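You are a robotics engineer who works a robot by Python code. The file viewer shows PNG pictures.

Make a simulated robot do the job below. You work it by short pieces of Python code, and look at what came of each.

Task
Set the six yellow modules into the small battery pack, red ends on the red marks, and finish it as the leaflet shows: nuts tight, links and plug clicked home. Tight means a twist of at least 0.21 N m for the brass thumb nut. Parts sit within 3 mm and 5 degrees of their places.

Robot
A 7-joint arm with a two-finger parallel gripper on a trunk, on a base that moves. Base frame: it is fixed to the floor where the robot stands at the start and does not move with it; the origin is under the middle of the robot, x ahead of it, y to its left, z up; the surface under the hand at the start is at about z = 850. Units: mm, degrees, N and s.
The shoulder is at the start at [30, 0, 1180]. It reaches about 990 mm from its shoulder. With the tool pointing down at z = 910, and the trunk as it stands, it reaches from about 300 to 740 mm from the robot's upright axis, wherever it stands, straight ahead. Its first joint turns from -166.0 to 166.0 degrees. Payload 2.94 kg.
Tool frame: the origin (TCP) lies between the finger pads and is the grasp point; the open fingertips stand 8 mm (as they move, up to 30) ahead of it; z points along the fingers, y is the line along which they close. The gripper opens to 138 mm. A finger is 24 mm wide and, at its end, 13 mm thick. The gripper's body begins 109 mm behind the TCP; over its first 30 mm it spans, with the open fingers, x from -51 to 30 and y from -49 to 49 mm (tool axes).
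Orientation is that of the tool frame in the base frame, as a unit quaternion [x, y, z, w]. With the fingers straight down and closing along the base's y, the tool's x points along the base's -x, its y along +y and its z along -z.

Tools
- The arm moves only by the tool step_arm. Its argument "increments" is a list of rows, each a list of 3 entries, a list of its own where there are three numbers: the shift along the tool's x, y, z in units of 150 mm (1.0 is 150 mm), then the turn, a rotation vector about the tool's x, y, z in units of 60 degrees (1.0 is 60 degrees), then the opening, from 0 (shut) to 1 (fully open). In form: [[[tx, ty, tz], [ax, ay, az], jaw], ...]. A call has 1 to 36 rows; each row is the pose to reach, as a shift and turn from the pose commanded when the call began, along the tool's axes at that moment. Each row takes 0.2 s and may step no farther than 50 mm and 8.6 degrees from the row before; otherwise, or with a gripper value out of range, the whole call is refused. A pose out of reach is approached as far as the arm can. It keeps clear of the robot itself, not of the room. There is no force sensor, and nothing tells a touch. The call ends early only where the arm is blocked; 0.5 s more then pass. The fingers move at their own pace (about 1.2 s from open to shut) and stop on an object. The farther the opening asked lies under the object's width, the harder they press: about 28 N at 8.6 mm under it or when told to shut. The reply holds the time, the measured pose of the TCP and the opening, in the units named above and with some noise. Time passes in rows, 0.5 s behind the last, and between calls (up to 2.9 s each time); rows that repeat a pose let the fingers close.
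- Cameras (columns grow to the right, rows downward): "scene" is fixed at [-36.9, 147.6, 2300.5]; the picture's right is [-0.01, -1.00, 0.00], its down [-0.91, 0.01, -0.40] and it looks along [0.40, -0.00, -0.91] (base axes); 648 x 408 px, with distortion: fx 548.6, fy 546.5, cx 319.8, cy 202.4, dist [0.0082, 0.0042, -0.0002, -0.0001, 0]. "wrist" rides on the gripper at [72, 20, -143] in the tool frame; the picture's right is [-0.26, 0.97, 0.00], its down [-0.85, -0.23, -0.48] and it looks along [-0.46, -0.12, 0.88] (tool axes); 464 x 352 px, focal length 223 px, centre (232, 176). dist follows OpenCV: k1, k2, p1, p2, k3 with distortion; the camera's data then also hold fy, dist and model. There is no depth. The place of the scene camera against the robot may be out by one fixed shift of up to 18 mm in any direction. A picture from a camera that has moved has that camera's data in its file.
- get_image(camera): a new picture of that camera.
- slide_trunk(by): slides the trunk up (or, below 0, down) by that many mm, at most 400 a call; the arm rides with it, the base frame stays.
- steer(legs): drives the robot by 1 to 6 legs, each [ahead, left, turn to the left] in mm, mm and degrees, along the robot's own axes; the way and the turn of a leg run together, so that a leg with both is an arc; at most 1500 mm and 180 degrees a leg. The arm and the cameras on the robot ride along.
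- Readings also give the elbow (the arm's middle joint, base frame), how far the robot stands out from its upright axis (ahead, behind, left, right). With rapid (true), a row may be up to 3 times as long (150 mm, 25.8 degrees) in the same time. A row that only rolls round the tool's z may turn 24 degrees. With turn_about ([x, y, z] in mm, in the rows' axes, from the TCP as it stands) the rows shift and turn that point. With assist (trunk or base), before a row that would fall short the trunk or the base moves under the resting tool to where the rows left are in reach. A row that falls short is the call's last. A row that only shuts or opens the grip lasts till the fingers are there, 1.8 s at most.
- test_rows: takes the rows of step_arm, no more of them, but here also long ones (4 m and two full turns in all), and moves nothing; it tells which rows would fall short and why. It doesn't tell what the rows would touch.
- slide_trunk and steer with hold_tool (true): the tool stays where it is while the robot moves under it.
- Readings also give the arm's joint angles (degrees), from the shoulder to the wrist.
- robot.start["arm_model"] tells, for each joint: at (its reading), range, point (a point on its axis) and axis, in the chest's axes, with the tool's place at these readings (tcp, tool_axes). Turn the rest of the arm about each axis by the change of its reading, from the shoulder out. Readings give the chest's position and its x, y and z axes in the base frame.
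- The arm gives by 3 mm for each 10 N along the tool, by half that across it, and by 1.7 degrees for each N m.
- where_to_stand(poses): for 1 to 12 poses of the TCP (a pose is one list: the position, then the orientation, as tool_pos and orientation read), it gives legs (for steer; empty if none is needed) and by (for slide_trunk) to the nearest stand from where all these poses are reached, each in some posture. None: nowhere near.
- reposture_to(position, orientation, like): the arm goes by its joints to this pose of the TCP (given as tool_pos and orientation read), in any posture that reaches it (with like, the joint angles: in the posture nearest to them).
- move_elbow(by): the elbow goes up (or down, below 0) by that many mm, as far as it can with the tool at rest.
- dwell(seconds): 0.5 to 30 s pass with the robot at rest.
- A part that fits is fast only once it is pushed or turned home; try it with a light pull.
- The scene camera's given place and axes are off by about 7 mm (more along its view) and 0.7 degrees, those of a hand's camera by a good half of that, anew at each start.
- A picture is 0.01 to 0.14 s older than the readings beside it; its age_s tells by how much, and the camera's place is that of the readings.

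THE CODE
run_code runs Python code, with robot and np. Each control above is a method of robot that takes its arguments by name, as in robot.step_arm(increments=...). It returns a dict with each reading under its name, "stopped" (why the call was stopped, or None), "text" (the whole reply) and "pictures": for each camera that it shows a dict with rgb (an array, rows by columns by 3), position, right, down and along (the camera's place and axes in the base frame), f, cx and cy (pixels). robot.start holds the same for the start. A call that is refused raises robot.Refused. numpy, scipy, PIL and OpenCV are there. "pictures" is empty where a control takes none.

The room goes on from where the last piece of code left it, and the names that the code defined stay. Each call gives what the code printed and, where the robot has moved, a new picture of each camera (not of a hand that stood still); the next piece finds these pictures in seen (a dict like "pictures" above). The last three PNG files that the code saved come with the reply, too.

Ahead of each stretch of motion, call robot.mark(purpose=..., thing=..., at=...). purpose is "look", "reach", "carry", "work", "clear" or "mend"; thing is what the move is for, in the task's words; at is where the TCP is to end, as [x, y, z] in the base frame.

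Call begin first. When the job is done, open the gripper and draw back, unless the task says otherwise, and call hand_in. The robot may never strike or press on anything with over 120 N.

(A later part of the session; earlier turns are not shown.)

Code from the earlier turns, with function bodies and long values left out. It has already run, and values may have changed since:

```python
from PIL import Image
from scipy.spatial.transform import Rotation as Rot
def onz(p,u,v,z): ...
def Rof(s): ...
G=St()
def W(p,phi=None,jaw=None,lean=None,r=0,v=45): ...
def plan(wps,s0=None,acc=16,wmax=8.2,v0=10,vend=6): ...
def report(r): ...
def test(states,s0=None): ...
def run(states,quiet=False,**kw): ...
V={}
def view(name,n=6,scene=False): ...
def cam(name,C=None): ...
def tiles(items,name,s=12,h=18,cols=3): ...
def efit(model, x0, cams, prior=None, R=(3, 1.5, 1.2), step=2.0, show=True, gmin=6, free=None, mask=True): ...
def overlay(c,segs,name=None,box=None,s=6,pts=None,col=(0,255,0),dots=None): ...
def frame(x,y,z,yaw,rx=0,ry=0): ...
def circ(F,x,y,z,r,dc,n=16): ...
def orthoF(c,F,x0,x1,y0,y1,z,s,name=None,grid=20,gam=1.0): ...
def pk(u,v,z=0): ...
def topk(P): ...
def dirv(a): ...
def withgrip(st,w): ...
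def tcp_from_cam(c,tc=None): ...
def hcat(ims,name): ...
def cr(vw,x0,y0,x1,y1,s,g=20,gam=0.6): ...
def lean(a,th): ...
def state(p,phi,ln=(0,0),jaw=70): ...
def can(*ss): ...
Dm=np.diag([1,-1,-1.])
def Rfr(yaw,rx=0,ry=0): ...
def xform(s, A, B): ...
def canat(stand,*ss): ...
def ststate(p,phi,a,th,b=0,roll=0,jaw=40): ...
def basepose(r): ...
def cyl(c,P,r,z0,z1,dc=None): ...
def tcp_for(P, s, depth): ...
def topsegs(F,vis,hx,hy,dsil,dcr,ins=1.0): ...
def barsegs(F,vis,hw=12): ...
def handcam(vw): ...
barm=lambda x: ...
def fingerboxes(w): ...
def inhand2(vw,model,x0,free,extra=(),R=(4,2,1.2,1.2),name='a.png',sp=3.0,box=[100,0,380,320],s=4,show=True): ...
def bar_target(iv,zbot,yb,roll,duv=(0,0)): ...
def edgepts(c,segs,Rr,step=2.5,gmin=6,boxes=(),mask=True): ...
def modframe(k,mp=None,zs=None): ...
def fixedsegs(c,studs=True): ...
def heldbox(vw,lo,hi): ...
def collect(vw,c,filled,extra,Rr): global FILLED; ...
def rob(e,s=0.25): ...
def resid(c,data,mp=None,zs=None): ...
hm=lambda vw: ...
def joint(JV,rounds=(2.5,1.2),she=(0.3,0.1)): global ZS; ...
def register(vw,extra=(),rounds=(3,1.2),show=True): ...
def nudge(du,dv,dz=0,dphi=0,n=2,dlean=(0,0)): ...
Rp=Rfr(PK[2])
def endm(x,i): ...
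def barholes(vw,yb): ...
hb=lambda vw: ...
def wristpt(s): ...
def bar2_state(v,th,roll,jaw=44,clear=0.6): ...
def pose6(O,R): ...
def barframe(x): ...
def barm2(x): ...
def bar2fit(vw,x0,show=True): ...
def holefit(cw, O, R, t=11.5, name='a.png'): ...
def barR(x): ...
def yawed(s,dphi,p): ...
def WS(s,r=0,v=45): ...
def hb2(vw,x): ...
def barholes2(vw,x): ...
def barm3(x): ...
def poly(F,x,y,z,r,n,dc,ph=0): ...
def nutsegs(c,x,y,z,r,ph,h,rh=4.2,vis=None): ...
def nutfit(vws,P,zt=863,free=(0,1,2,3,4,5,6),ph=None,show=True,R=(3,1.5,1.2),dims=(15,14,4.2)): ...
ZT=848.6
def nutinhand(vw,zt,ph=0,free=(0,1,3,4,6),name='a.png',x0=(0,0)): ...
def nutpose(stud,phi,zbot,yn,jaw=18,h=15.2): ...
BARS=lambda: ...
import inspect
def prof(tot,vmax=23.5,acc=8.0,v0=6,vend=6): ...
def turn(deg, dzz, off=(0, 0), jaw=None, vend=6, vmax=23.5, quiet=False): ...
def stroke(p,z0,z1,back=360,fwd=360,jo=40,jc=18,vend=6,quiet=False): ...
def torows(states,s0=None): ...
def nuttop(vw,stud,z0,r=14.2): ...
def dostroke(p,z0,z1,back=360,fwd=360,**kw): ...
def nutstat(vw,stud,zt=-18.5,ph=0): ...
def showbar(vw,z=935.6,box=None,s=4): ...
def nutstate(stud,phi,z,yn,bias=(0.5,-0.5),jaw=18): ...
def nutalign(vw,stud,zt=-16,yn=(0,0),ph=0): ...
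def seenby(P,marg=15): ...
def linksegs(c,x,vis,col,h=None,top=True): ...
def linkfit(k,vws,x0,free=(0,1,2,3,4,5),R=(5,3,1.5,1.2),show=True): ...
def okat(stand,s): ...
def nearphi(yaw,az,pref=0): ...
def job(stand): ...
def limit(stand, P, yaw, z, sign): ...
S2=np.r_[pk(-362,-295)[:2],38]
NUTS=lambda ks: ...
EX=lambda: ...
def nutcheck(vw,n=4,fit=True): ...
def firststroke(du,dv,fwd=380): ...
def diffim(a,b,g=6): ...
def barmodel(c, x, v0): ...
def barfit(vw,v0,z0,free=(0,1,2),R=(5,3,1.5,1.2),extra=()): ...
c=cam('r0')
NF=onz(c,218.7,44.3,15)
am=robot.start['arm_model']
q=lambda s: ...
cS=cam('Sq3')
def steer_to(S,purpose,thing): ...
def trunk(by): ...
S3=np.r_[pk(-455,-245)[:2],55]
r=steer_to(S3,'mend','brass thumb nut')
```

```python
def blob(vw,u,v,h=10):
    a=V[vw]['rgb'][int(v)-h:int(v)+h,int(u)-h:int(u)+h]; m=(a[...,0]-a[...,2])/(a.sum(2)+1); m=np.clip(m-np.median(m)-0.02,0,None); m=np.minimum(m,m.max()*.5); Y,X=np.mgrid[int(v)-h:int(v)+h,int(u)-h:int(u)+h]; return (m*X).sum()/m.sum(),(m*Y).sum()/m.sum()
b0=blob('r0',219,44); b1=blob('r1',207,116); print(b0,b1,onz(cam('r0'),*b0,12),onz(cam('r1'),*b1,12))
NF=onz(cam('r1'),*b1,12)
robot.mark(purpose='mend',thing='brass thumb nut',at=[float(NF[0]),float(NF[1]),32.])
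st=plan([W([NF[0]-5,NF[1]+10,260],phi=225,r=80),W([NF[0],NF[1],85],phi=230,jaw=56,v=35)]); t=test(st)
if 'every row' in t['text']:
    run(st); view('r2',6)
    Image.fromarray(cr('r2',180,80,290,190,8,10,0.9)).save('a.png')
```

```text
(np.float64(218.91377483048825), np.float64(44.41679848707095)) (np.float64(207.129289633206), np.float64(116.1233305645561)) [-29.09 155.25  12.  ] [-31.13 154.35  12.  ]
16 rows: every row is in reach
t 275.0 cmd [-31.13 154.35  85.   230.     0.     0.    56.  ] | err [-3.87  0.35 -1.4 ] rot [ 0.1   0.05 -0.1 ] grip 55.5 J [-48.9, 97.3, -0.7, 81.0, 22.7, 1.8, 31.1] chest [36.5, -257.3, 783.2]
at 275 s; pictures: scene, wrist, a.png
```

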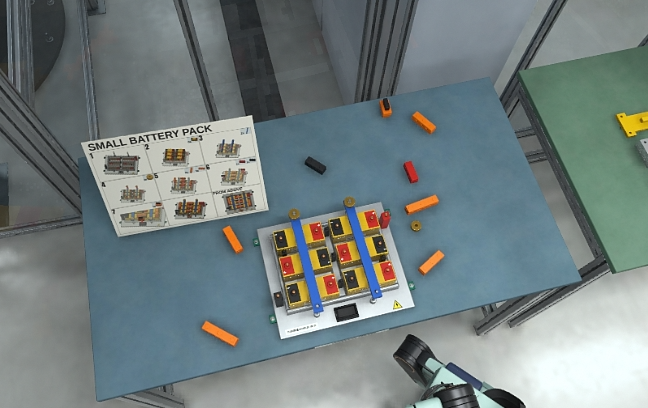

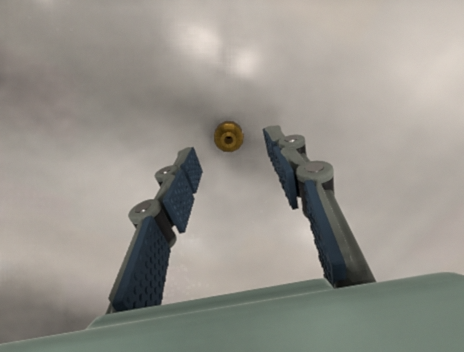

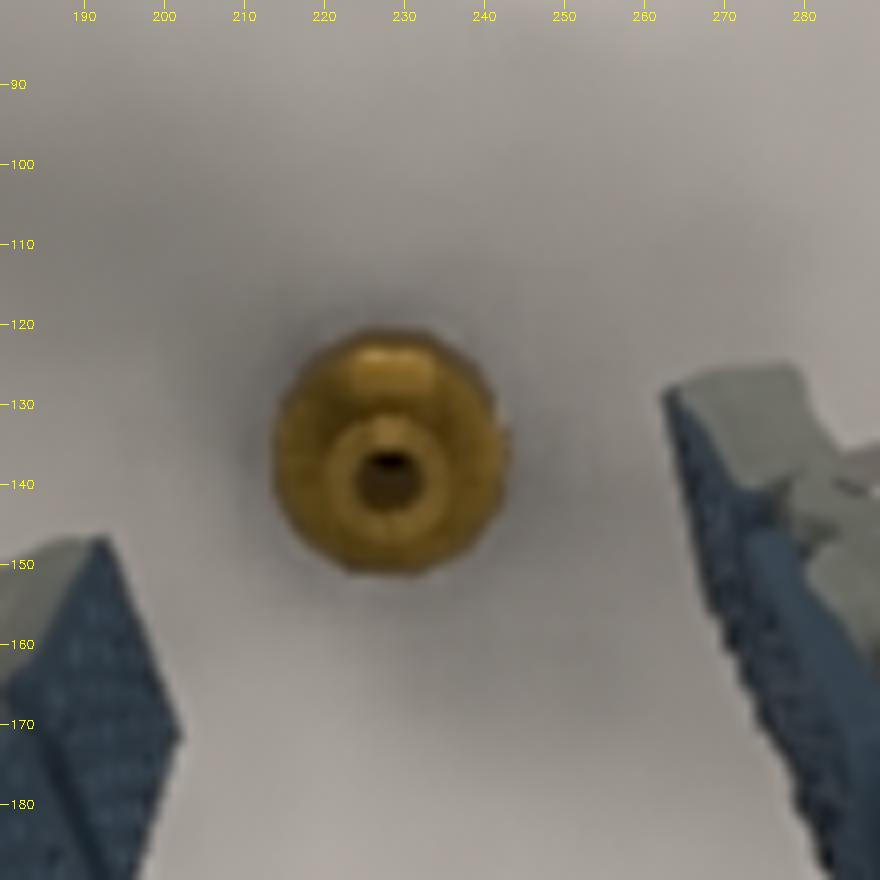

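```python
def nutm(c,x,vis=None,up=True):
    # x: centre of the flat top face (3), phase, r, disc height, hub r, total height ; lying upside down
    F=frame(x[0],x[1],x[2],0); e=c['position']-x[:3]
    if vis is None: vis=[e@dirv(x[3]+30*i)>x[4] for i in range(12)]
    a=poly(F,0,0,0,x[4],12,None,x[3]); b=poly(F,0,0,x[5],x[4],12,None,x[3]); Y=np.array([-.3,-.6,-1.])
    s=[(*(a if vis[i] else b)[i][:2],Y) for i in range(12)]
    return s+circ(F,0,0,x[7],4.4,-np.array([1,.8,.3]),10)+circ(F,0,0,x[7],x[6],np.array([1,.8,.3]),12),vis
c=cam('r2'); P=onz(c,228,139.3,15.5); best=[]
for ph in(0,10,20):
    x0=np.array([P[0],P[1],0,ph,14.8,9.5,7.5,15.5]); vis=nutm(c,x0)[1]
    x=efit(lambda x,i:nutm(c,x,vis)[0],x0,[c],R=(2.5,1.5,1.2),step=1,free=(0,1,3,4,6,7),gmin=3)
overlay(c,nutm(c,x,vis)[0],'a.png',s=16); XF=x.copy()
a,Ra=tcp_from_cam(c); print('true tcp',a,a-G.cmd[:3])
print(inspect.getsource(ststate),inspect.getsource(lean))
```

```text
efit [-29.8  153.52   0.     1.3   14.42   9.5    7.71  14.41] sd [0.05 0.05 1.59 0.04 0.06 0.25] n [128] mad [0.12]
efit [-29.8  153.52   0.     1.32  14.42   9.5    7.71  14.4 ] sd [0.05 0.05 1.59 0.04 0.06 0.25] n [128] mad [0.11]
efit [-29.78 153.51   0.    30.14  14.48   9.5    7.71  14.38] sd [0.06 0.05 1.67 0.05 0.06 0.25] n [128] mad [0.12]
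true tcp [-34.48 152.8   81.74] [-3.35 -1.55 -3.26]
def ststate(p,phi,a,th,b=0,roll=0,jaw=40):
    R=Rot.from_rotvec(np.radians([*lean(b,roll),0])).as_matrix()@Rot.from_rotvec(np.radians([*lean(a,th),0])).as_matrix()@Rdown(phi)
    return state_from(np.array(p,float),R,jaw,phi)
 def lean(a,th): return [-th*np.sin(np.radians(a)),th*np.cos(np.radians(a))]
at 275 s; pictures: a.png
```

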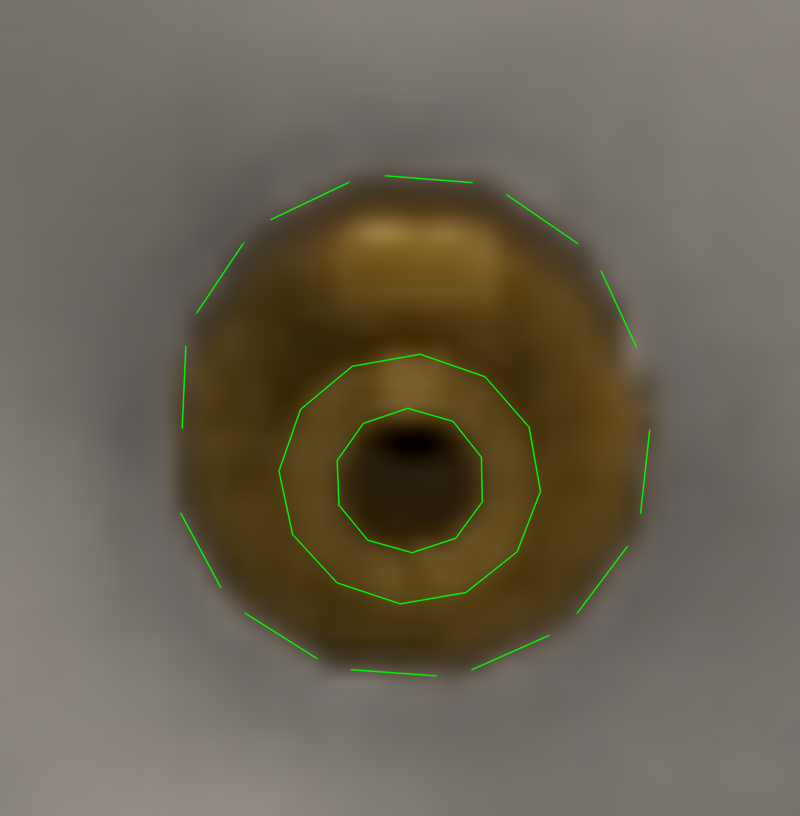

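```python
def lstate(P,phi,th,xo,depth,jaw=40):
    # tool tilted about its closing axis; th>0: wrist toward the camera side. Point (xo,0,depth) of the tool lies at P
    s=state([0,0,0],phi,lean(phi,th),jaw); s[:3]=np.array(P,float)-Rof(s)@[xo,0,depth]; return s
def tipstate(P,z0,phi,th,clear=1.5,jaw=40,over=0):
    # lowest fingertip corner 'clear' above z0, and 'over' beyond P (horizontally toward the wrist side)
    sg=1 if th>=0 else -1
    return lstate([*(np.array(P[:2])+over*sg*dirv(phi)[:2]),z0+clear],phi,th,12*sg,29.7,jaw)
off=np.array([-3.35,-1.55,-3.0,0,0,0,0])
for ph in(212,242,272):
    for th in(20,25,28,30,32):
        s=tipstate(XF,0,ph,th,over=4)-off; st=plan([WS(s)]); t=robot.test_rows(increments=torows(st))['text']; print(ph,th,np.round(s[:3],1),t[:130])
```

```text
212 20 [-28.9 153.5  36.5] every row is in reach
212 25 [-31.2 152.1  36.5] every row is in reach
212 28 [-32.7 151.2  36.4] every row is in reach
212 30 [-33.6 150.6  36.2] every row is in reach
212 32 [-34.5 150.   36. ] every row is in reach
242 20 [-27.8 152.5  36.5] every row is in reach
242 25 [-29.1 150.   36.5] every row is in reach
242 28 [-29.9 148.6  36.4] every row is in reach
242 30 [-30.4 147.6  36.2] would fall short: row 6 (row 6: the arm would meet the robot's body; short by 5.0 mm and 3.0 degrees; no clear posture reaches the
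242 32 [-30.9 146.6  36. ] would fall short: row 6, 7 (row 6: the arm would meet the robot's body; short by 5.0 mm and 3.0 degrees; no clear posture reaches 
272 20 [-26.3 152.2  36.5] would fall short: row 7, 8 (row 7: the arm would meet the robot's body; short by 6.0 mm and 5.0 degrees; no clear posture reaches 
272 25 [-26.2 149.4  36.5] would fall short: row 6, 7, 8 (row 6: the arm would meet the robot's body; short by 6.0 mm and 6.0 degrees; no clear posture reach
272 28 [-26.2 147.7  36.4] would fall short: row 6, 7, 8, 9 (row 6: the arm would meet the robot's body; short by 3.0 mm and 3.0 degrees; no clear posture re
272 30 [-26.1 146.6  36.2] would fall short: row 6, 7, 8, 9 (row 6: the arm would meet the robot's body; short by 5.0 mm and 5.0 degrees; no clear posture re
272 32 [-26.1 145.5  36. ] would fall short: row 6, 7, 8, 9 (row 6: the arm would meet the robot's body; short by 6.0 mm and 7.0 degrees; no clear posture re
at 275 s; pictures: scene, wrist
```

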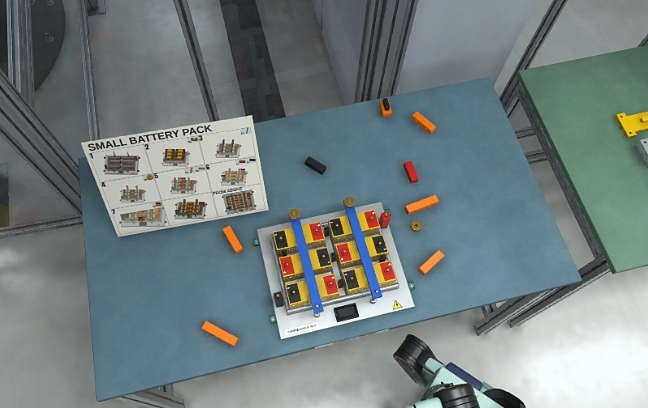

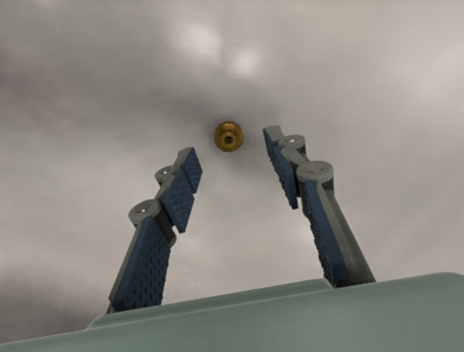

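```python
for ph in(183,213):
    for th in(33,35,37,40):
        s=tipstate(XF,0,ph,th,clear=0,over=4.5)-off; st=plan([WS(s)]); t=robot.test_rows(increments=torows(st))['text']; print(ph,th,np.round(s[:3],1),t[:130])
tiles([('r2',228,136)],'a.png',s=22,h=19,cols=1)
F=frame(XF[0],XF[1],0,0); orthoF(cam('r2'),F,-20,20,-20,20,9.5,20,'b.png',grid=0,gam=0.6);
```

```text
183 33 [-37.  154.5  34.4] would fall short: row 9, 10 (row 9: the arm would meet the robot's body; short by 4.0 mm and 4.0 degrees; no clear posture reaches
183 35 [-38.1 154.4  34.2] would fall short: row 9, 10 (row 9: the arm would meet the robot's body; short by 4.0 mm and 4.0 degrees; no clear posture reaches
183 37 [-39.2 154.4  33.9] would fall short: row 8, 9, 10 (row 8: the arm would meet the robot's body; short by 4.0 mm and 5.0 degrees; no clear posture reac
183 40 [-40.8 154.3  33.5] would fall short: row 8, 9, 10 (row 8: the arm would meet the robot's body; short by 6.0 mm and 7.0 degrees; no clear posture reac
213 33 [-35.3 149.3  34.4] every row is in reach
213 35 [-36.2 148.7  34.2] every row is in reach
213 37 [-37.2 148.1  33.9] would fall short: row 7 (row 7: the arm would meet the robot's body; short by 3.0 mm and 2.0 degrees; no clear posture reaches the
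213 40 [-38.5 147.2  33.5] would fall short: row 7, 8 (row 7: the arm would meet the robot's body; short by 6.0 mm and 5.0 degrees; no clear posture reaches
at 275 s; pictures: scene, wrist, a.png, b.png
```

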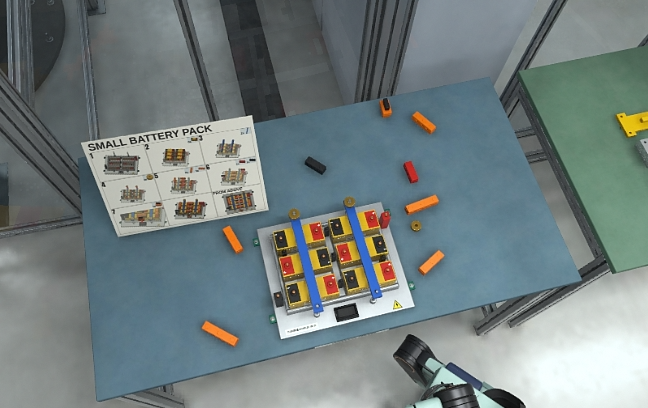

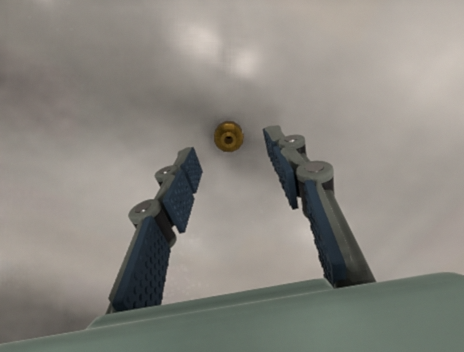

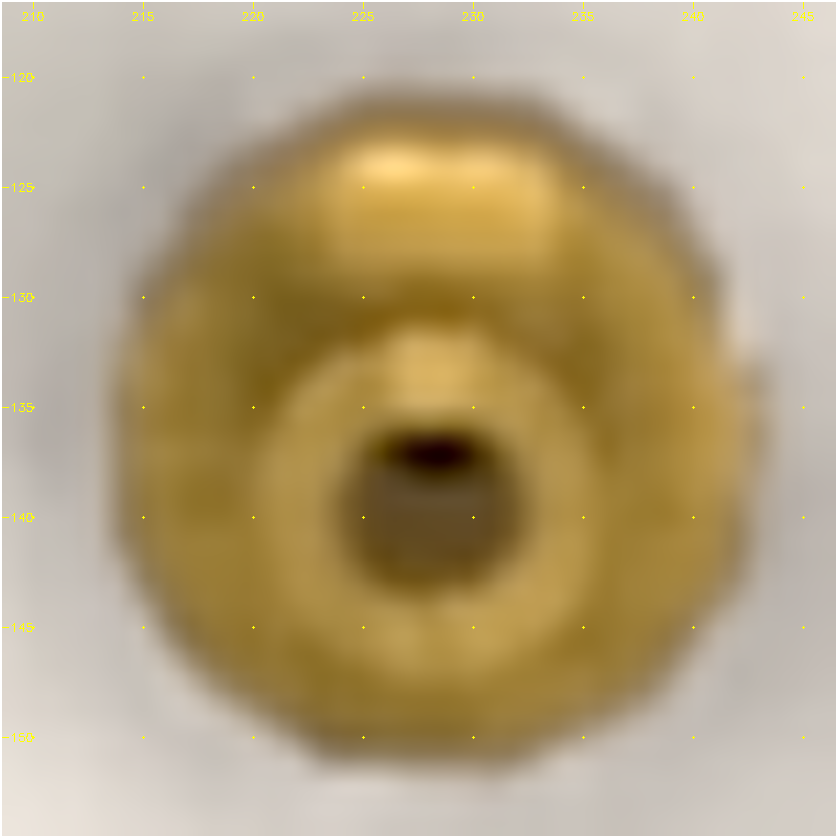

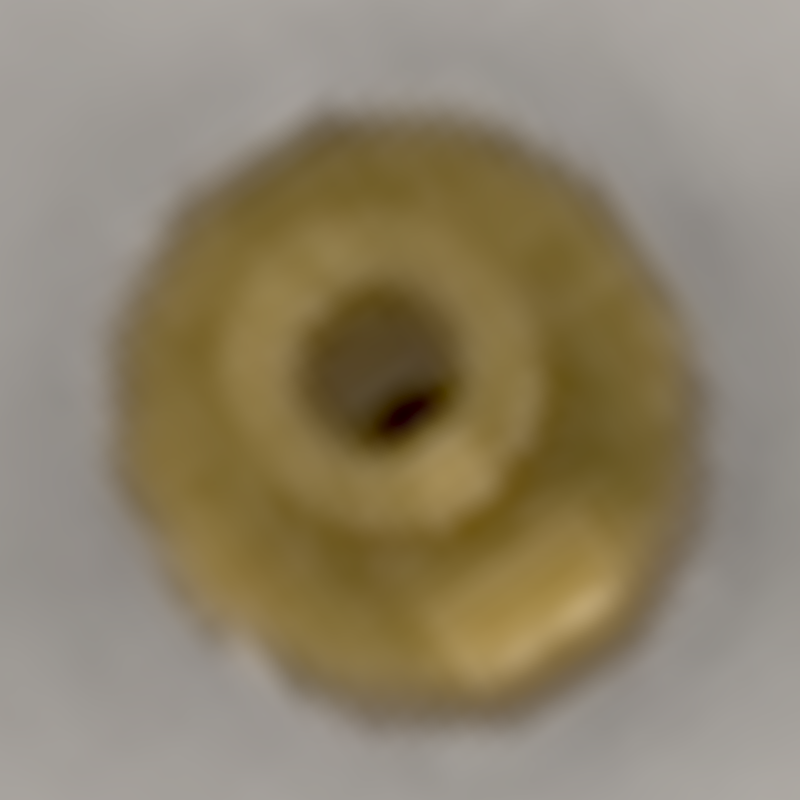

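```python
PHF=214.5; THF=34
sg=tipstate(XF,-0.5,PHF,THF,clear=0,over=4.8,jaw=44)-off; sh=sg+np.array([0,0,12,0,0,0,0])
robot.mark(purpose='mend',thing='brass thumb nut',at=[float(a) for a in sg[:3]])
st=plan([WS(sh)],vend=4); t=test(st); assert 'every row' in t['text']; run(st); view('r3',8)
c=cam('r3'); x0=XF.copy(); x0[3]=4.5; x0[5]=8.7; x0[4]=14.6; vis=nutm(c,x0)[1]
def nutm2(x,vis): 
    s,_=nutm(c,x,vis); F=frame(x[0],x[1],x[2],0); b=poly(F,0,0,x[5],x[4],12,None,x[3])
    return s
x=efit(lambda x,i:nutm2(x,vis),x0,[c],R=(4,2.5,1.5,1.2),step=1,free=(0,1,2,3,7),gmin=3,mask=False)
overlay(c,nutm2(x,vis),'a.png',s=12,box=[190,100,280,190])
a,Ra=tcp_from_cam(c); print('true tcp',a,a-G.cmd[:3],'lowest corner',a+Ra@[12,0,29.7])
```

```text
7 rows: every row is in reach
t 278.8 cmd [-35.87 148.57  45.83 214.5   19.26 -28.02  44.  ] | err [-3.33 -1.97 -2.73] rot [-0.03  0.27 -0.05] grip 44.8 J [-93.9, 115.4, -23.5, 67.5, -28.6, 15.4, 150.1] chest [37.2, -258.4, 780.4] 
efit [-32.5  152.82   3.35   0.95  14.6    8.7    7.71  14.09] sd [0.4  0.23 0.38 2.15 0.1 ] n [111] mad [0.3]
true tcp [-39.04 146.14  43.38] [-3.17 -2.43 -2.45] lowest corner [-33.72 149.84  12.01]
at 279 s; pictures: scene, wrist, a.png
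```

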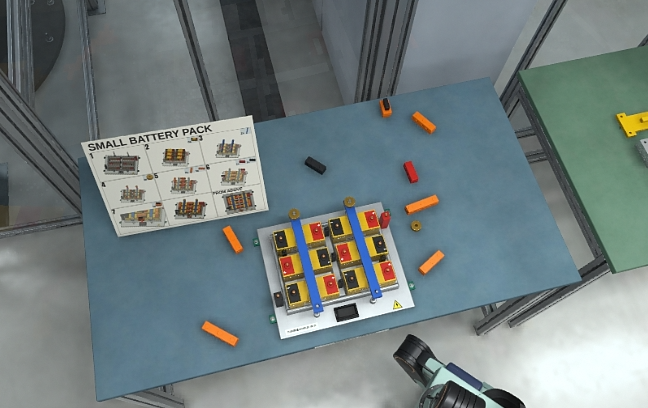

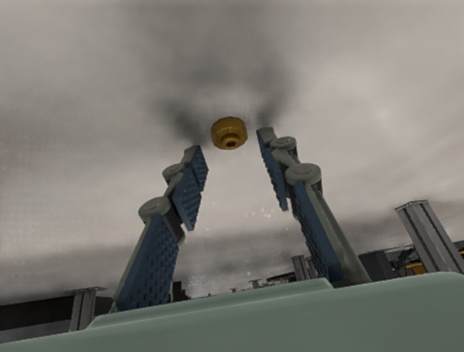

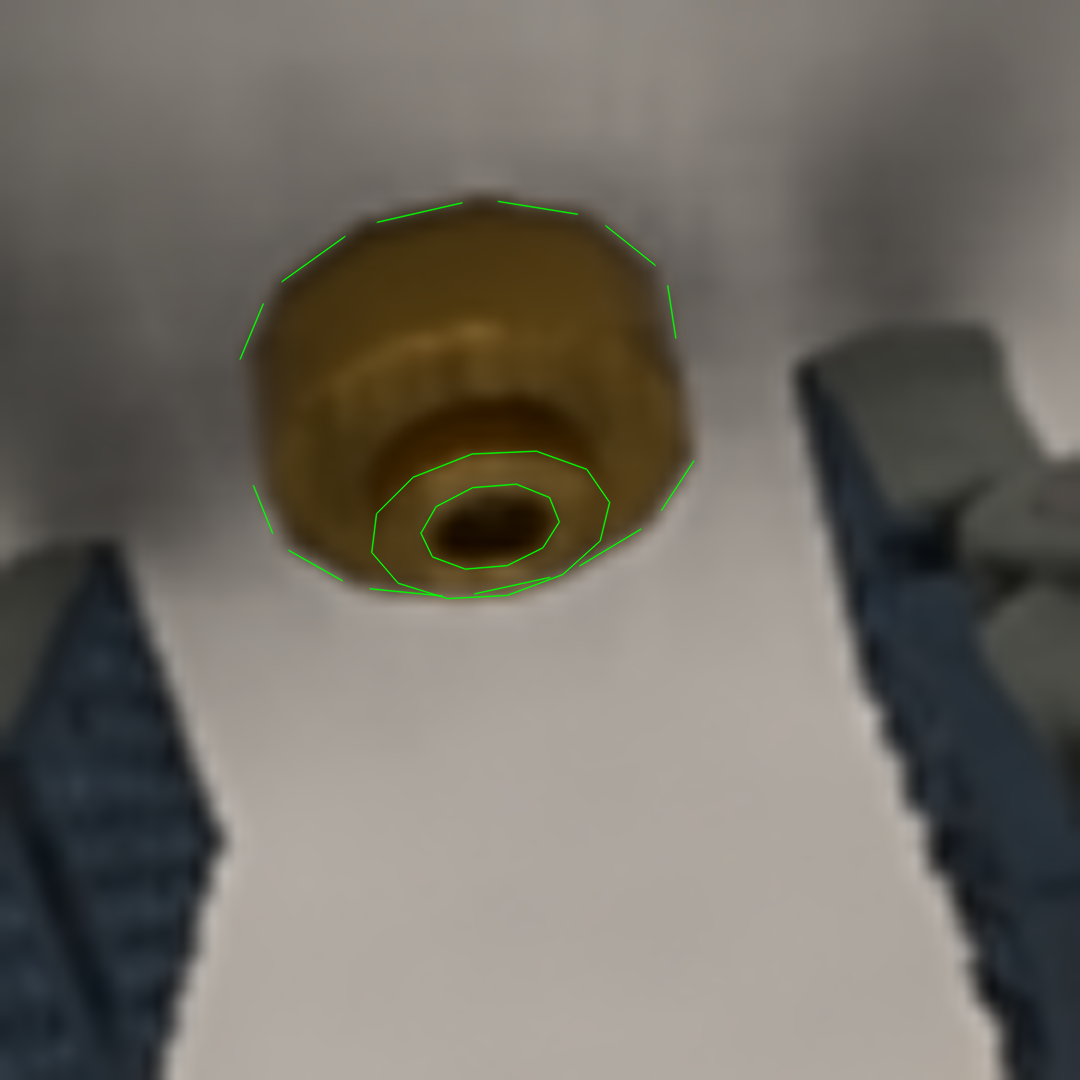

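```python
cs=[cam('r2'),cam('r3')]; x0=np.array([-30.5,153.3,1.0,4,14.6,9.5,7.7,15.0]); vs=[nutm(c,x0)[1] for c in cs]
def md(x,i):
    s=nutm(cs[i],x,vs[i])[0]
    return s[:12]+s[12:22]+(s[22:] if i==0 else [])
x=efit(md,x0,cs,R=(3,2,1.5,1.2),step=1,free=(0,1,2,3,4,5,7),gmin=3,mask=False)
hcat([overlay(cs[i],md(x,i),s=14) for i in range(2)],'a.png'); XF=x.copy()
a,Ra=tcp_from_cam(cs[1]); K=a+Ra@[12,0,29.7]; print('corner rel. nut (toward wrist, sideways, up)',(K-x[:3])@dirv(PHF),(K-x[:3])@dirv(PHF+90),K[2]-x[2])
ch=handcam('r3'); w=V['r3']['grip']/2
overlay(ch,[(np.array([12,sg_*w,-29.7]),np.array([12,sg_*w,0]),None) for sg_ in(-1,1)]+[(np.array([12,sg_*w,-29.7]),np.array([-12,sg_*w,-29.7]),None) for sg_ in(-1,1)],'b.png',box=[170,105,300,215],s=8);
```

```text
efit [-30.23 153.42   0.58   0.79  14.23  10.59   7.7   15.14] sd [0.06 0.05 0.14 1.44 0.06 0.2  0.17] n [128, 78] mad [0.14, 0.4]
corner rel. nut (toward wrist, sideways, up) 4.9052362934676665 0.9727325365603792 11.422462856825891
at 279 s; pictures: a.png, b.png
```

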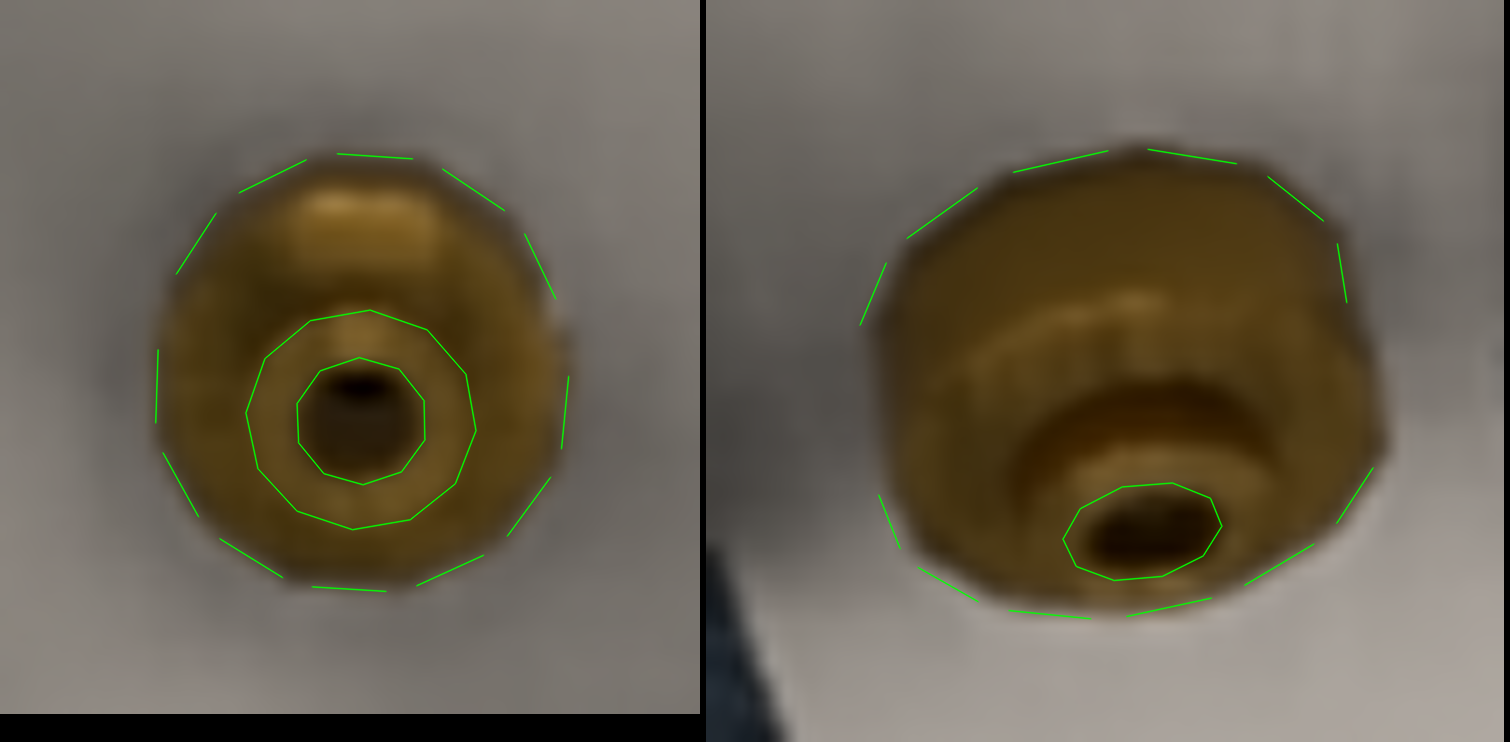

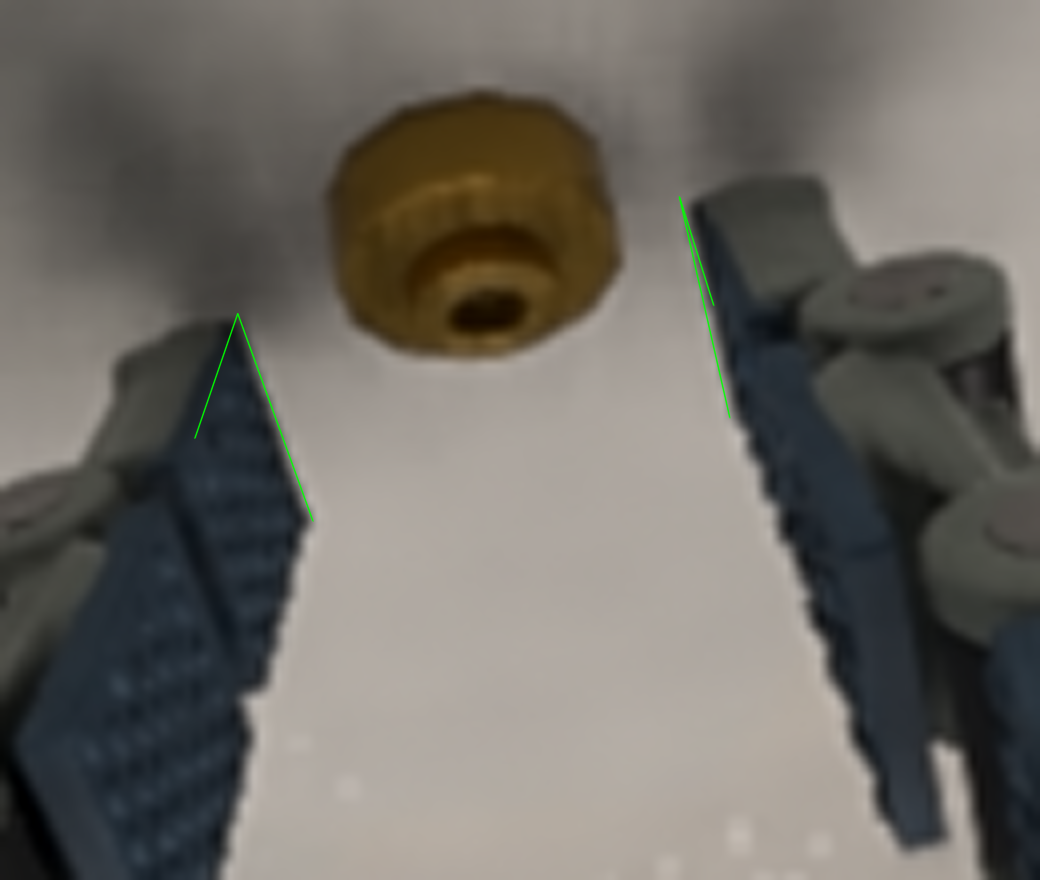

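```python
c=G.cmd.copy(); d=np.r_[-0.5*dirv(PHF+90)[:2],-11.3,0,0,0,0]
st=np.array([c+d*f for f in(.3,.62,.87,1)]); st[:,6]=[43,41,40,40]
t=test(withgrip(st,18)); assert 'every row' in t['text']; run(withgrip(st,18)); view('r4',8)
Image.fromarray(cr('r4',185,100,285,200,9,10,0.6)).save('a.png')
```

```text
5 rows: every row is in reach
t 281.8 cmd [-36.16 148.98  34.53 214.5   19.26 -28.02  18.  ] | err [-3.24 -1.48 -3.43] rot [ 0.01 -0.1   0.16] grip 30.0 J [-85.1, 115.3, -14.6, 63.2, -55.4, 22.7, 165.5] chest [37.2, -258.4, 780.5]
at 282 s; pictures: scene, wrist, a.png
```

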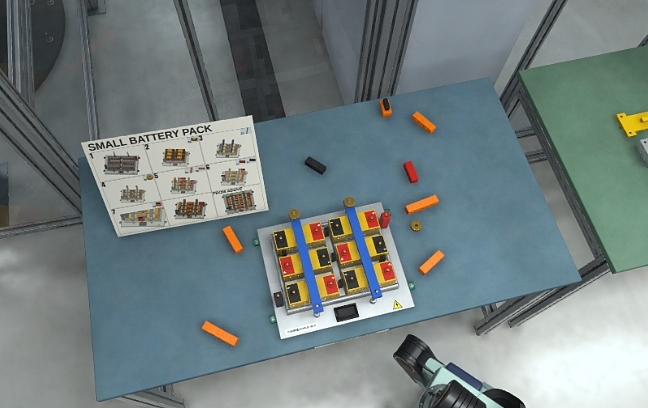

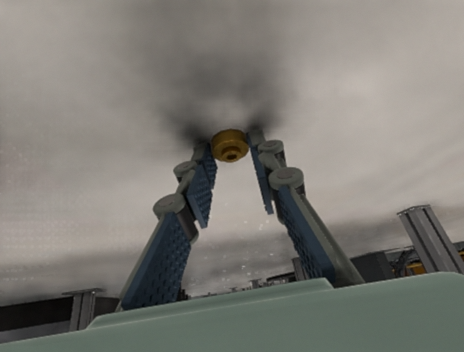

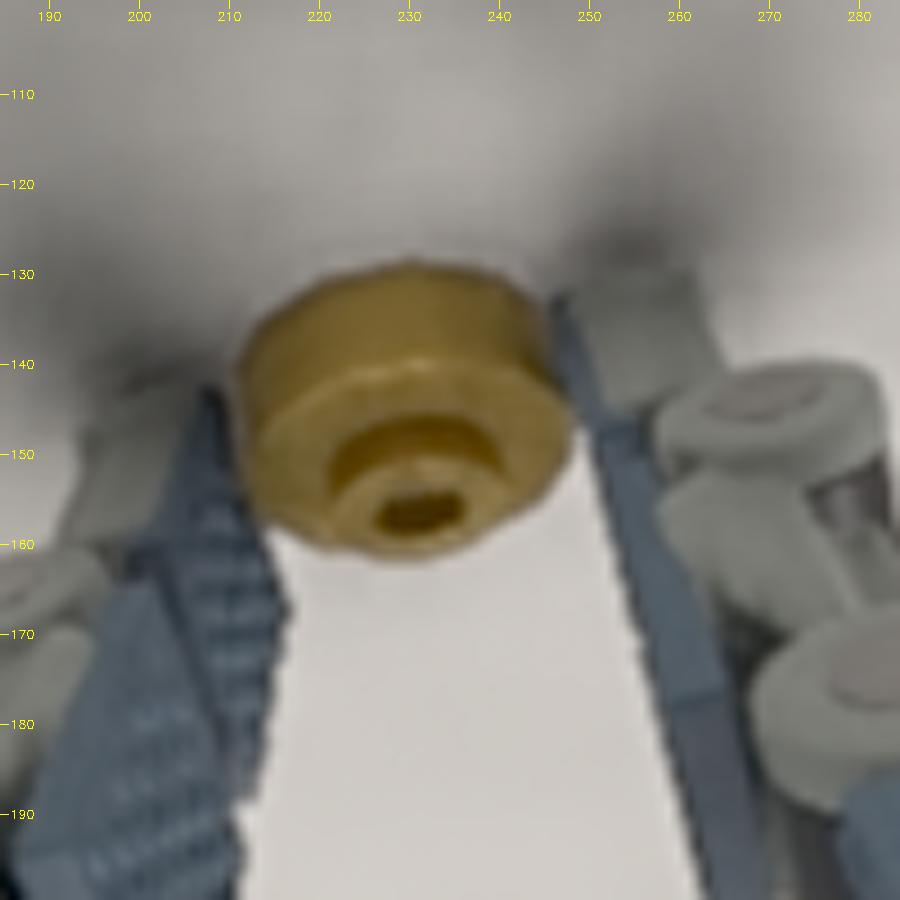

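```python
c=G.cmd.copy(); top=np.array([-45,175,640])
robot.mark(purpose='mend',thing='brass thumb nut',at=[-45.,175.,1040.])
st=plan([W(c[:3]+[0,0,25],lean=lean(PHF,31),r=10,v=14),W([c[0],c[1]+10,300],lean=(0,0),r=60,v=40),W(top,phi=200)],v0=5); t=test(st); assert 'every row' in t['text']; run(st); view('r5',8)
hcat([cr('r4',195,115,270,180,10,10,0.6),cr('r5',195,115,270,180,10,10,0.6)],'a.png'); print(G.last['elbow'],topk(np.array(G.last['elbow'])))
```

```text
17 rows: every row is in reach
t 285.6 cmd [-45. 175. 640. 200.   0.   0.  18.] | err [-3.7 -1.1 -3.6] rot [-0.13  0.09  0.04] grip 30.0 J [-9.2, 23.0, 47.9, 114.9, -21.7, 51.5, 103.5] chest [35.8, -258.5, 780.3] 
[102.1, -75.3, 1102.2] [-350.98  -82.51 1102.2 ]
at 286 s; pictures: scene, wrist, a.png
```

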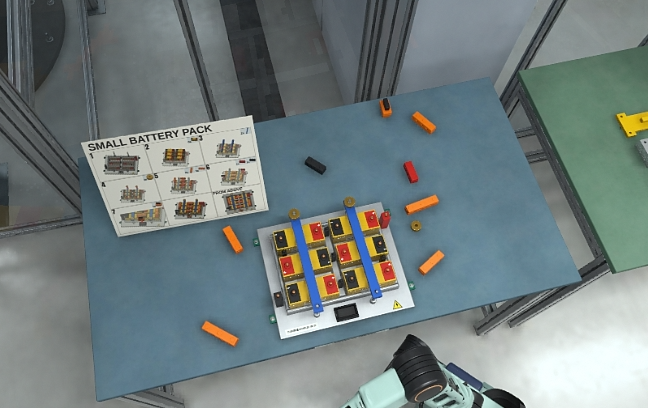

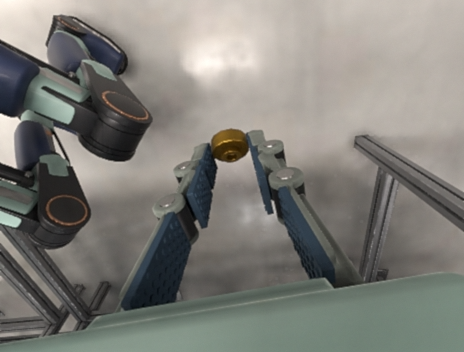

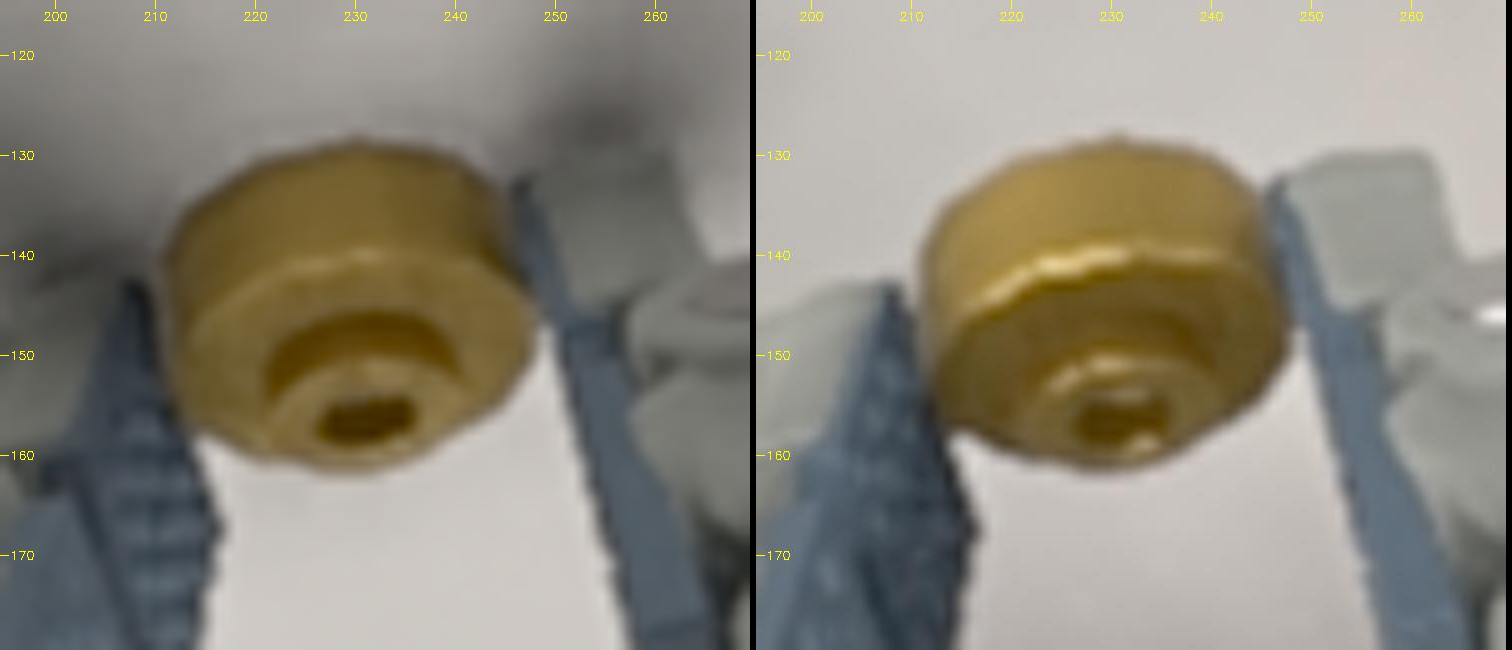

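```python
robot.mark(purpose='mend',thing='brass thumb nut',at=[-45.,175.,1040.])
trunk(399)
r=steer_to(S2,'mend','brass thumb nut'); view('r6',6,True)
e=register('r6',EX()+[heldbox('r6',[-12,-16,-42],[25,16,-12])],rounds=(6,3,1.2)); print(topk(G.cmd[:3]))
```

```text
t 291.1 cmd [ -45.  175. 1036.  200.    0.    0.   18.] | err [-3.1 -2.6 -2.3] rot [-0.13  0.09  0.04] grip 30.0 J [-8.3, 23.1, 49.0, 114.8, -22.1, 51.8, 103.8] chest [36.7, -258.0, 1176.3] 
t: 291.1
tool_pos: [-48.1, 172.4, 1033.7]
orientation: [-0.174, 0.985, -0.001, -0.001]
grip_width: 30.0
joint angles: [-8.3, 23.1, 49.0, 114.8, -22.1, 51.8, 103.8]
elbow: [106.4, -78.0, 1499.7]
trunk travel left (down, up): [-400.0, 54.0]
robot x, y, heading: [36.8, -259.1, 55.0]
stands out: [355.0, 283.0, 400.0, 283.0]
chest position: [36.7, -258.0, 1176.3]
chest axes: [[0.5779, 0.8161, -0.0001], [-0.8161, 0.5779, -0.0001], [0.0, 0.0001, 1.0]]
leg [ 51.74 -93.16] -16.6967738811202 stand [-362.45 -294.93] 37.83829779330487 None
t 292.8 cmd [ 186.38  153.29 1036.    183.14    0.      0.     18.  ] | err [-3.88 -0.59  0.  ] rot [-0.11 -0.   -0.05] grip 30.0 J [-8.3, 23.1, 49.0, 114.8, -22.1, 51.9, 103.8] chest [139.0, -284.8, 1176.5] 
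reg r6 81 mad 0.20 dv [1.47 0.18 0.54] | tcp-cmd (u,v,z) [-2.82 -0.21 -1.11] rot [-0.15  0.1   0.01]
[-217.15  121.07 1036.  ]
at 293 s; pictures: scene, wrist
```

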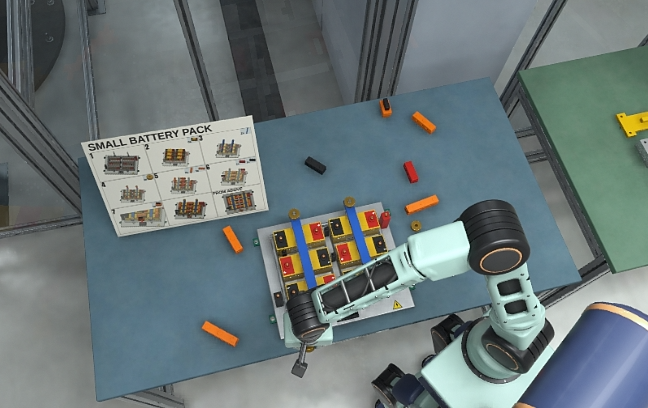

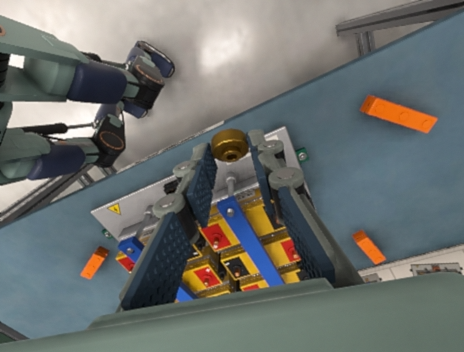

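```python
G.cmd=G.cmd.copy(); G.cmd[:3]+=Rp@[-2.5,-0.4,-0.8]
def nutgen(c,x,vis=None,inner=True):
    # x: centre of the flat face (3), tilt about y of the hub direction (0 = hub up), phase, r, disc height, yaw
    R=Rot.from_euler('z',x[7],degrees=True).as_matrix()@Rot.from_euler('y',x[3],degrees=True).as_matrix(); O=np.array(x[:3]); F=lambda *p:O+R@np.array(list(p)+[0]*(3-len(p)),float)
    e=R.T@(c['position']-O)
    if vis is None: vis=([e@dirv(x[4]+30*i)>x[5] for i in range(12)],e[2]>0)
    a=poly(F,0,0,0,x[5],12,None,x[4]); b=poly(F,0,0,x[6],x[5],12,None,x[4]); sv,hub=vis
    s=[(*((a if sv[i] else b) if hub else (b if sv[i] else a))[i][:2],None) for i in range(12)]
    if inner: s+=[(*(b if hub else a)[i][:2],None) for i in range(12) if sv[i]]+circ(F,0,0,15 if hub else 0,4.2,None,10)
    return s,vis
ch=handcam('r5'); K=np.array([12,0,-29.7]); up_=np.array([-np.sin(np.radians(34)),0,np.cos(np.radians(34))]); hz=np.array([np.cos(np.radians(34)),0,np.sin(np.radians(34))])
O=K-4.9*hz; x0=np.r_[O,-34,0,14.4,10.2,0]; vis=nutgen(ch,x0)[1]
x=efit(lambda x,i:nutgen(ch,x,vis)[0],x0,[ch],R=(2.5,1.5,1.2),step=1,free=(0,1,2,3,4,5,6),gmin=3,mask=False,prior=lambda x:(x-x0)/[1,1,1,2,5,.3,.5,1]); print(x0)
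overlay(ch,nutgen(ch,x,vis)[0],'a.png',s=14,dots=G.D[0][:,2:4]); YH=x.copy()
Rn=Rot.from_euler('y',x[3],degrees=True).as_matrix(); 
for nm,K in(('A',[12,0,-29.7]),('B',[-12,0,-29.7])): print(nm,Rn.T@(np.array(K)-x[:3]))
SPOT=pk(50,-440); CN=Dm@(x[:3]+Rn@[0,0,5.1]); print('disc centre in tool',CN)
for ph in(83,263):
    a=lstate([SPOT[0],SPOT[1],ZT+14.6],ph,-56,CN[0],CN[2]); b=lstate([SPOT[0],SPOT[1],ZT+14.6],ph,45,5,22); print(ph,np.round(a,1),can(a)[:100],'|',can(b)[:100])
```

```text
efit [  8.02  -0.37 -31.84 -35.26  -3.81  14.11  10.98   0.  ] sd [0.28 0.1  0.74 0.34 1.5  0.1  0.09] n [100] mad [0.14]
[  7.94   0.   -32.44 -34.     0.    14.4   10.2    0.  ]
A [ 4.48  0.37 -0.55]
B [-15.11   0.37  13.31]
disc centre in tool [ 5.08  0.37 27.68]
83 [ 570.4 -358.4  874.5   83.    55.6   -6.8   40. ] would fall short: row 1 (row 1: joint 4 at its end (1 is at the shoulder); short by 456.0 mm and 77. | every row is in reach
263 [ 576.7 -307.2  874.5  263.   -55.6    6.8   40. ] every row is in reach | would fall short: row 1 (row 1: joint 4 at its end (1 is at the shoulder); short by 475.0 mm and 66.
at 293 s; pictures: scene, wrist, a.png
```

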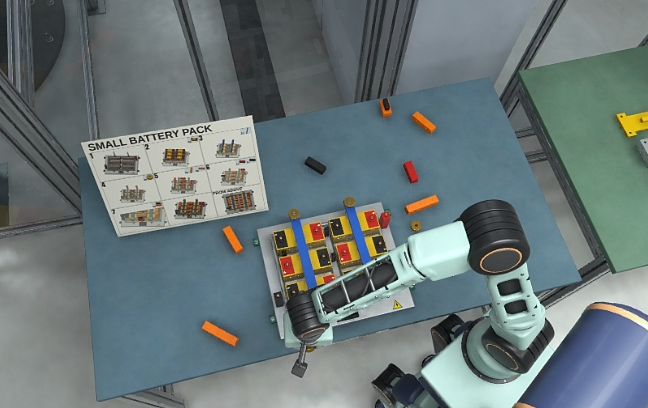

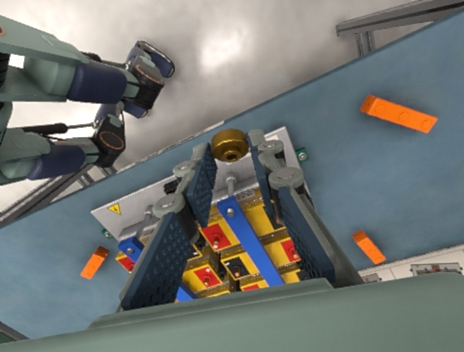

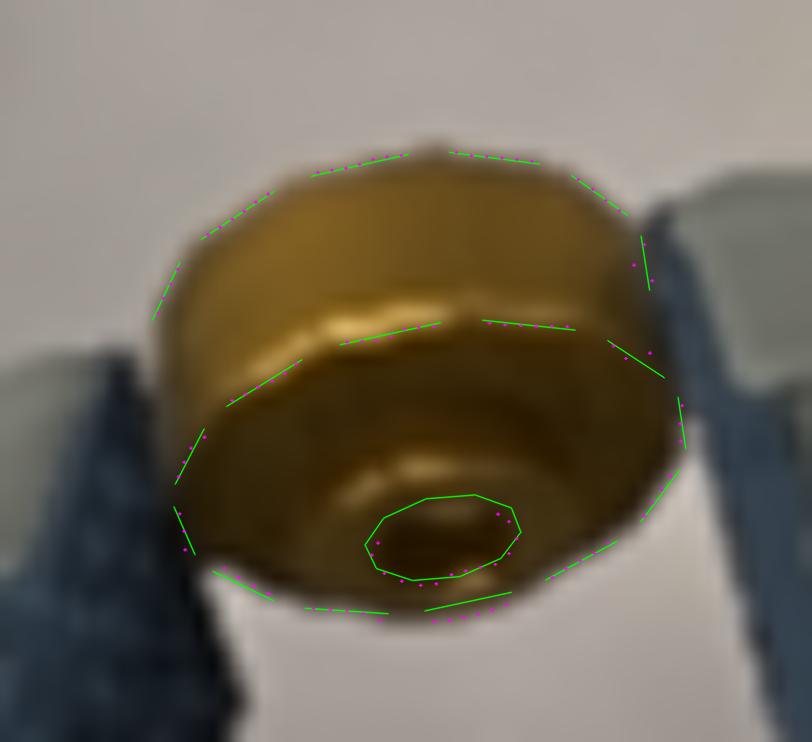

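```python
def swing(P,ph,th0,th1,xo0,d0,xo1,d1,jaw,lift,n):
    out=[]
    for i in range(1,n+1):
        t=i/n; f=t*t*(3-2*t)*0.5+0.5*t; h=lift*np.sin(np.pi*t)**0.7 if 0<t<1 else 0
        out.append(lstate(np.array(P)+[0,0,h],ph,th0+(th1-th0)*f,xo0+(xo1-xo0)*f,d0+(d1-d0)*f,jaw))
    return np.array(out)
for uv,ph in(((50,-440),83),((110,-440),86),((150,-440),88)):
    SPOT=pk(*uv); P=np.r_[SPOT[:2],ZT+14.6]
    a=lstate(P,ph,-55.5,CN[0],CN[2],18)
    st=plan([W(pk(20,-90,1040),phi=140,lean=lean(ph,-12),r=100),W(a[:3]+[0,20,90],phi=ph+2,lean=lean(ph,-52),r=50,v=35),WS(a+[0,0,10,0,0,0,0],v=20)],wmax=8.0)
    print(uv,len(st),robot.test_rows(increments=torows(st))['text'][:200])
    sw=swing(P,ph,-55.5,45,CN[0],CN[2],0,21,44,8,16)
    allr=np.vstack([st[2::3],st[-1],sw[::2],sw[-1],sw[::-1][::2][:7]]); print('   ',len(allr),robot.test_rows(increments=torows(allr))['text'][:200])
```

```text
(50, -440) 23 every row is in reach
    24 every row is in reach
(110, -440) 23 every row is in reach
    24 every row is in reach
(150, -440) 23 every row is in reach
    24 every row is in reach
at 293 s; pictures: scene, wrist
```

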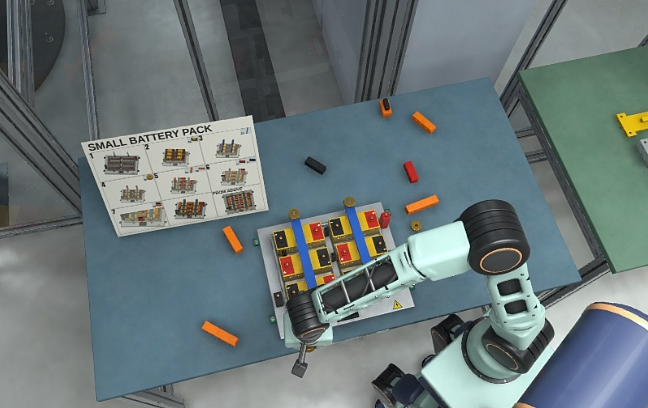

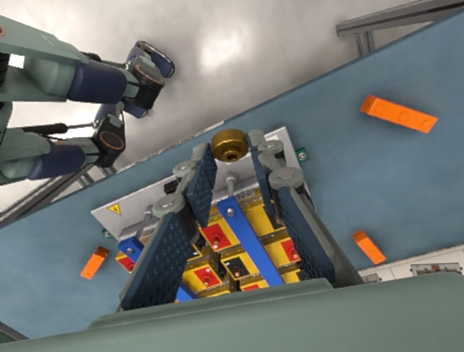

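```python
SPOT=pk(80,-440); PH=85; P=np.r_[SPOT[:2],ZT+14.9]
a=lstate(P,PH,-55.3,CN[0],CN[2],18)
robot.mark(purpose='mend',thing='brass thumb nut',at=[float(q) for q in a[:3]])
st=plan([W(pk(20,-90,1040),phi=140,lean=lean(PH,-12),r=100),W(a[:3]+[0,20,90],phi=PH+2,lean=lean(PH,-52),r=50,v=35),WS(a+[0,0,9,0,0,0,0],v=20)],wmax=8.0,vend=4)
t=test(st); assert 'every row' in t['text']; run(st); view('r7',6,True)
a_,Ra=tcp_from_cam(cam('r7')); print('true-cmd',a_-G.cmd[:3],'corner B above table',(a_+Ra@[-12,0,29.7])[2]-ZT,'nut centre',(a_+Ra@CN)[2]-ZT)
hcat([cr('r5',195,115,270,180,10,10,0.6),cr('r7',195,115,270,180,10,10,0.6)],'a.png')
```

```text
23 rows: every row is in reach
t 297.9 cmd [ 600.57 -351.53  884.08   85.     55.09   -4.82   18.  ] | err [ 0.03 -0.87  2.02] rot [-0.44 -0.18 -0.04] grip 30.0 J [85.9, 59.8, 15.6, 94.0, 35.0, 65.0, 32.7] chest [139.2, -284.8, 1176.6] 
true-cmd [-1.    0.76  2.39] corner B above table 10.980492913246735 nut centre 26.12028757066787
at 298 s; pictures: scene, wrist, a.png
```

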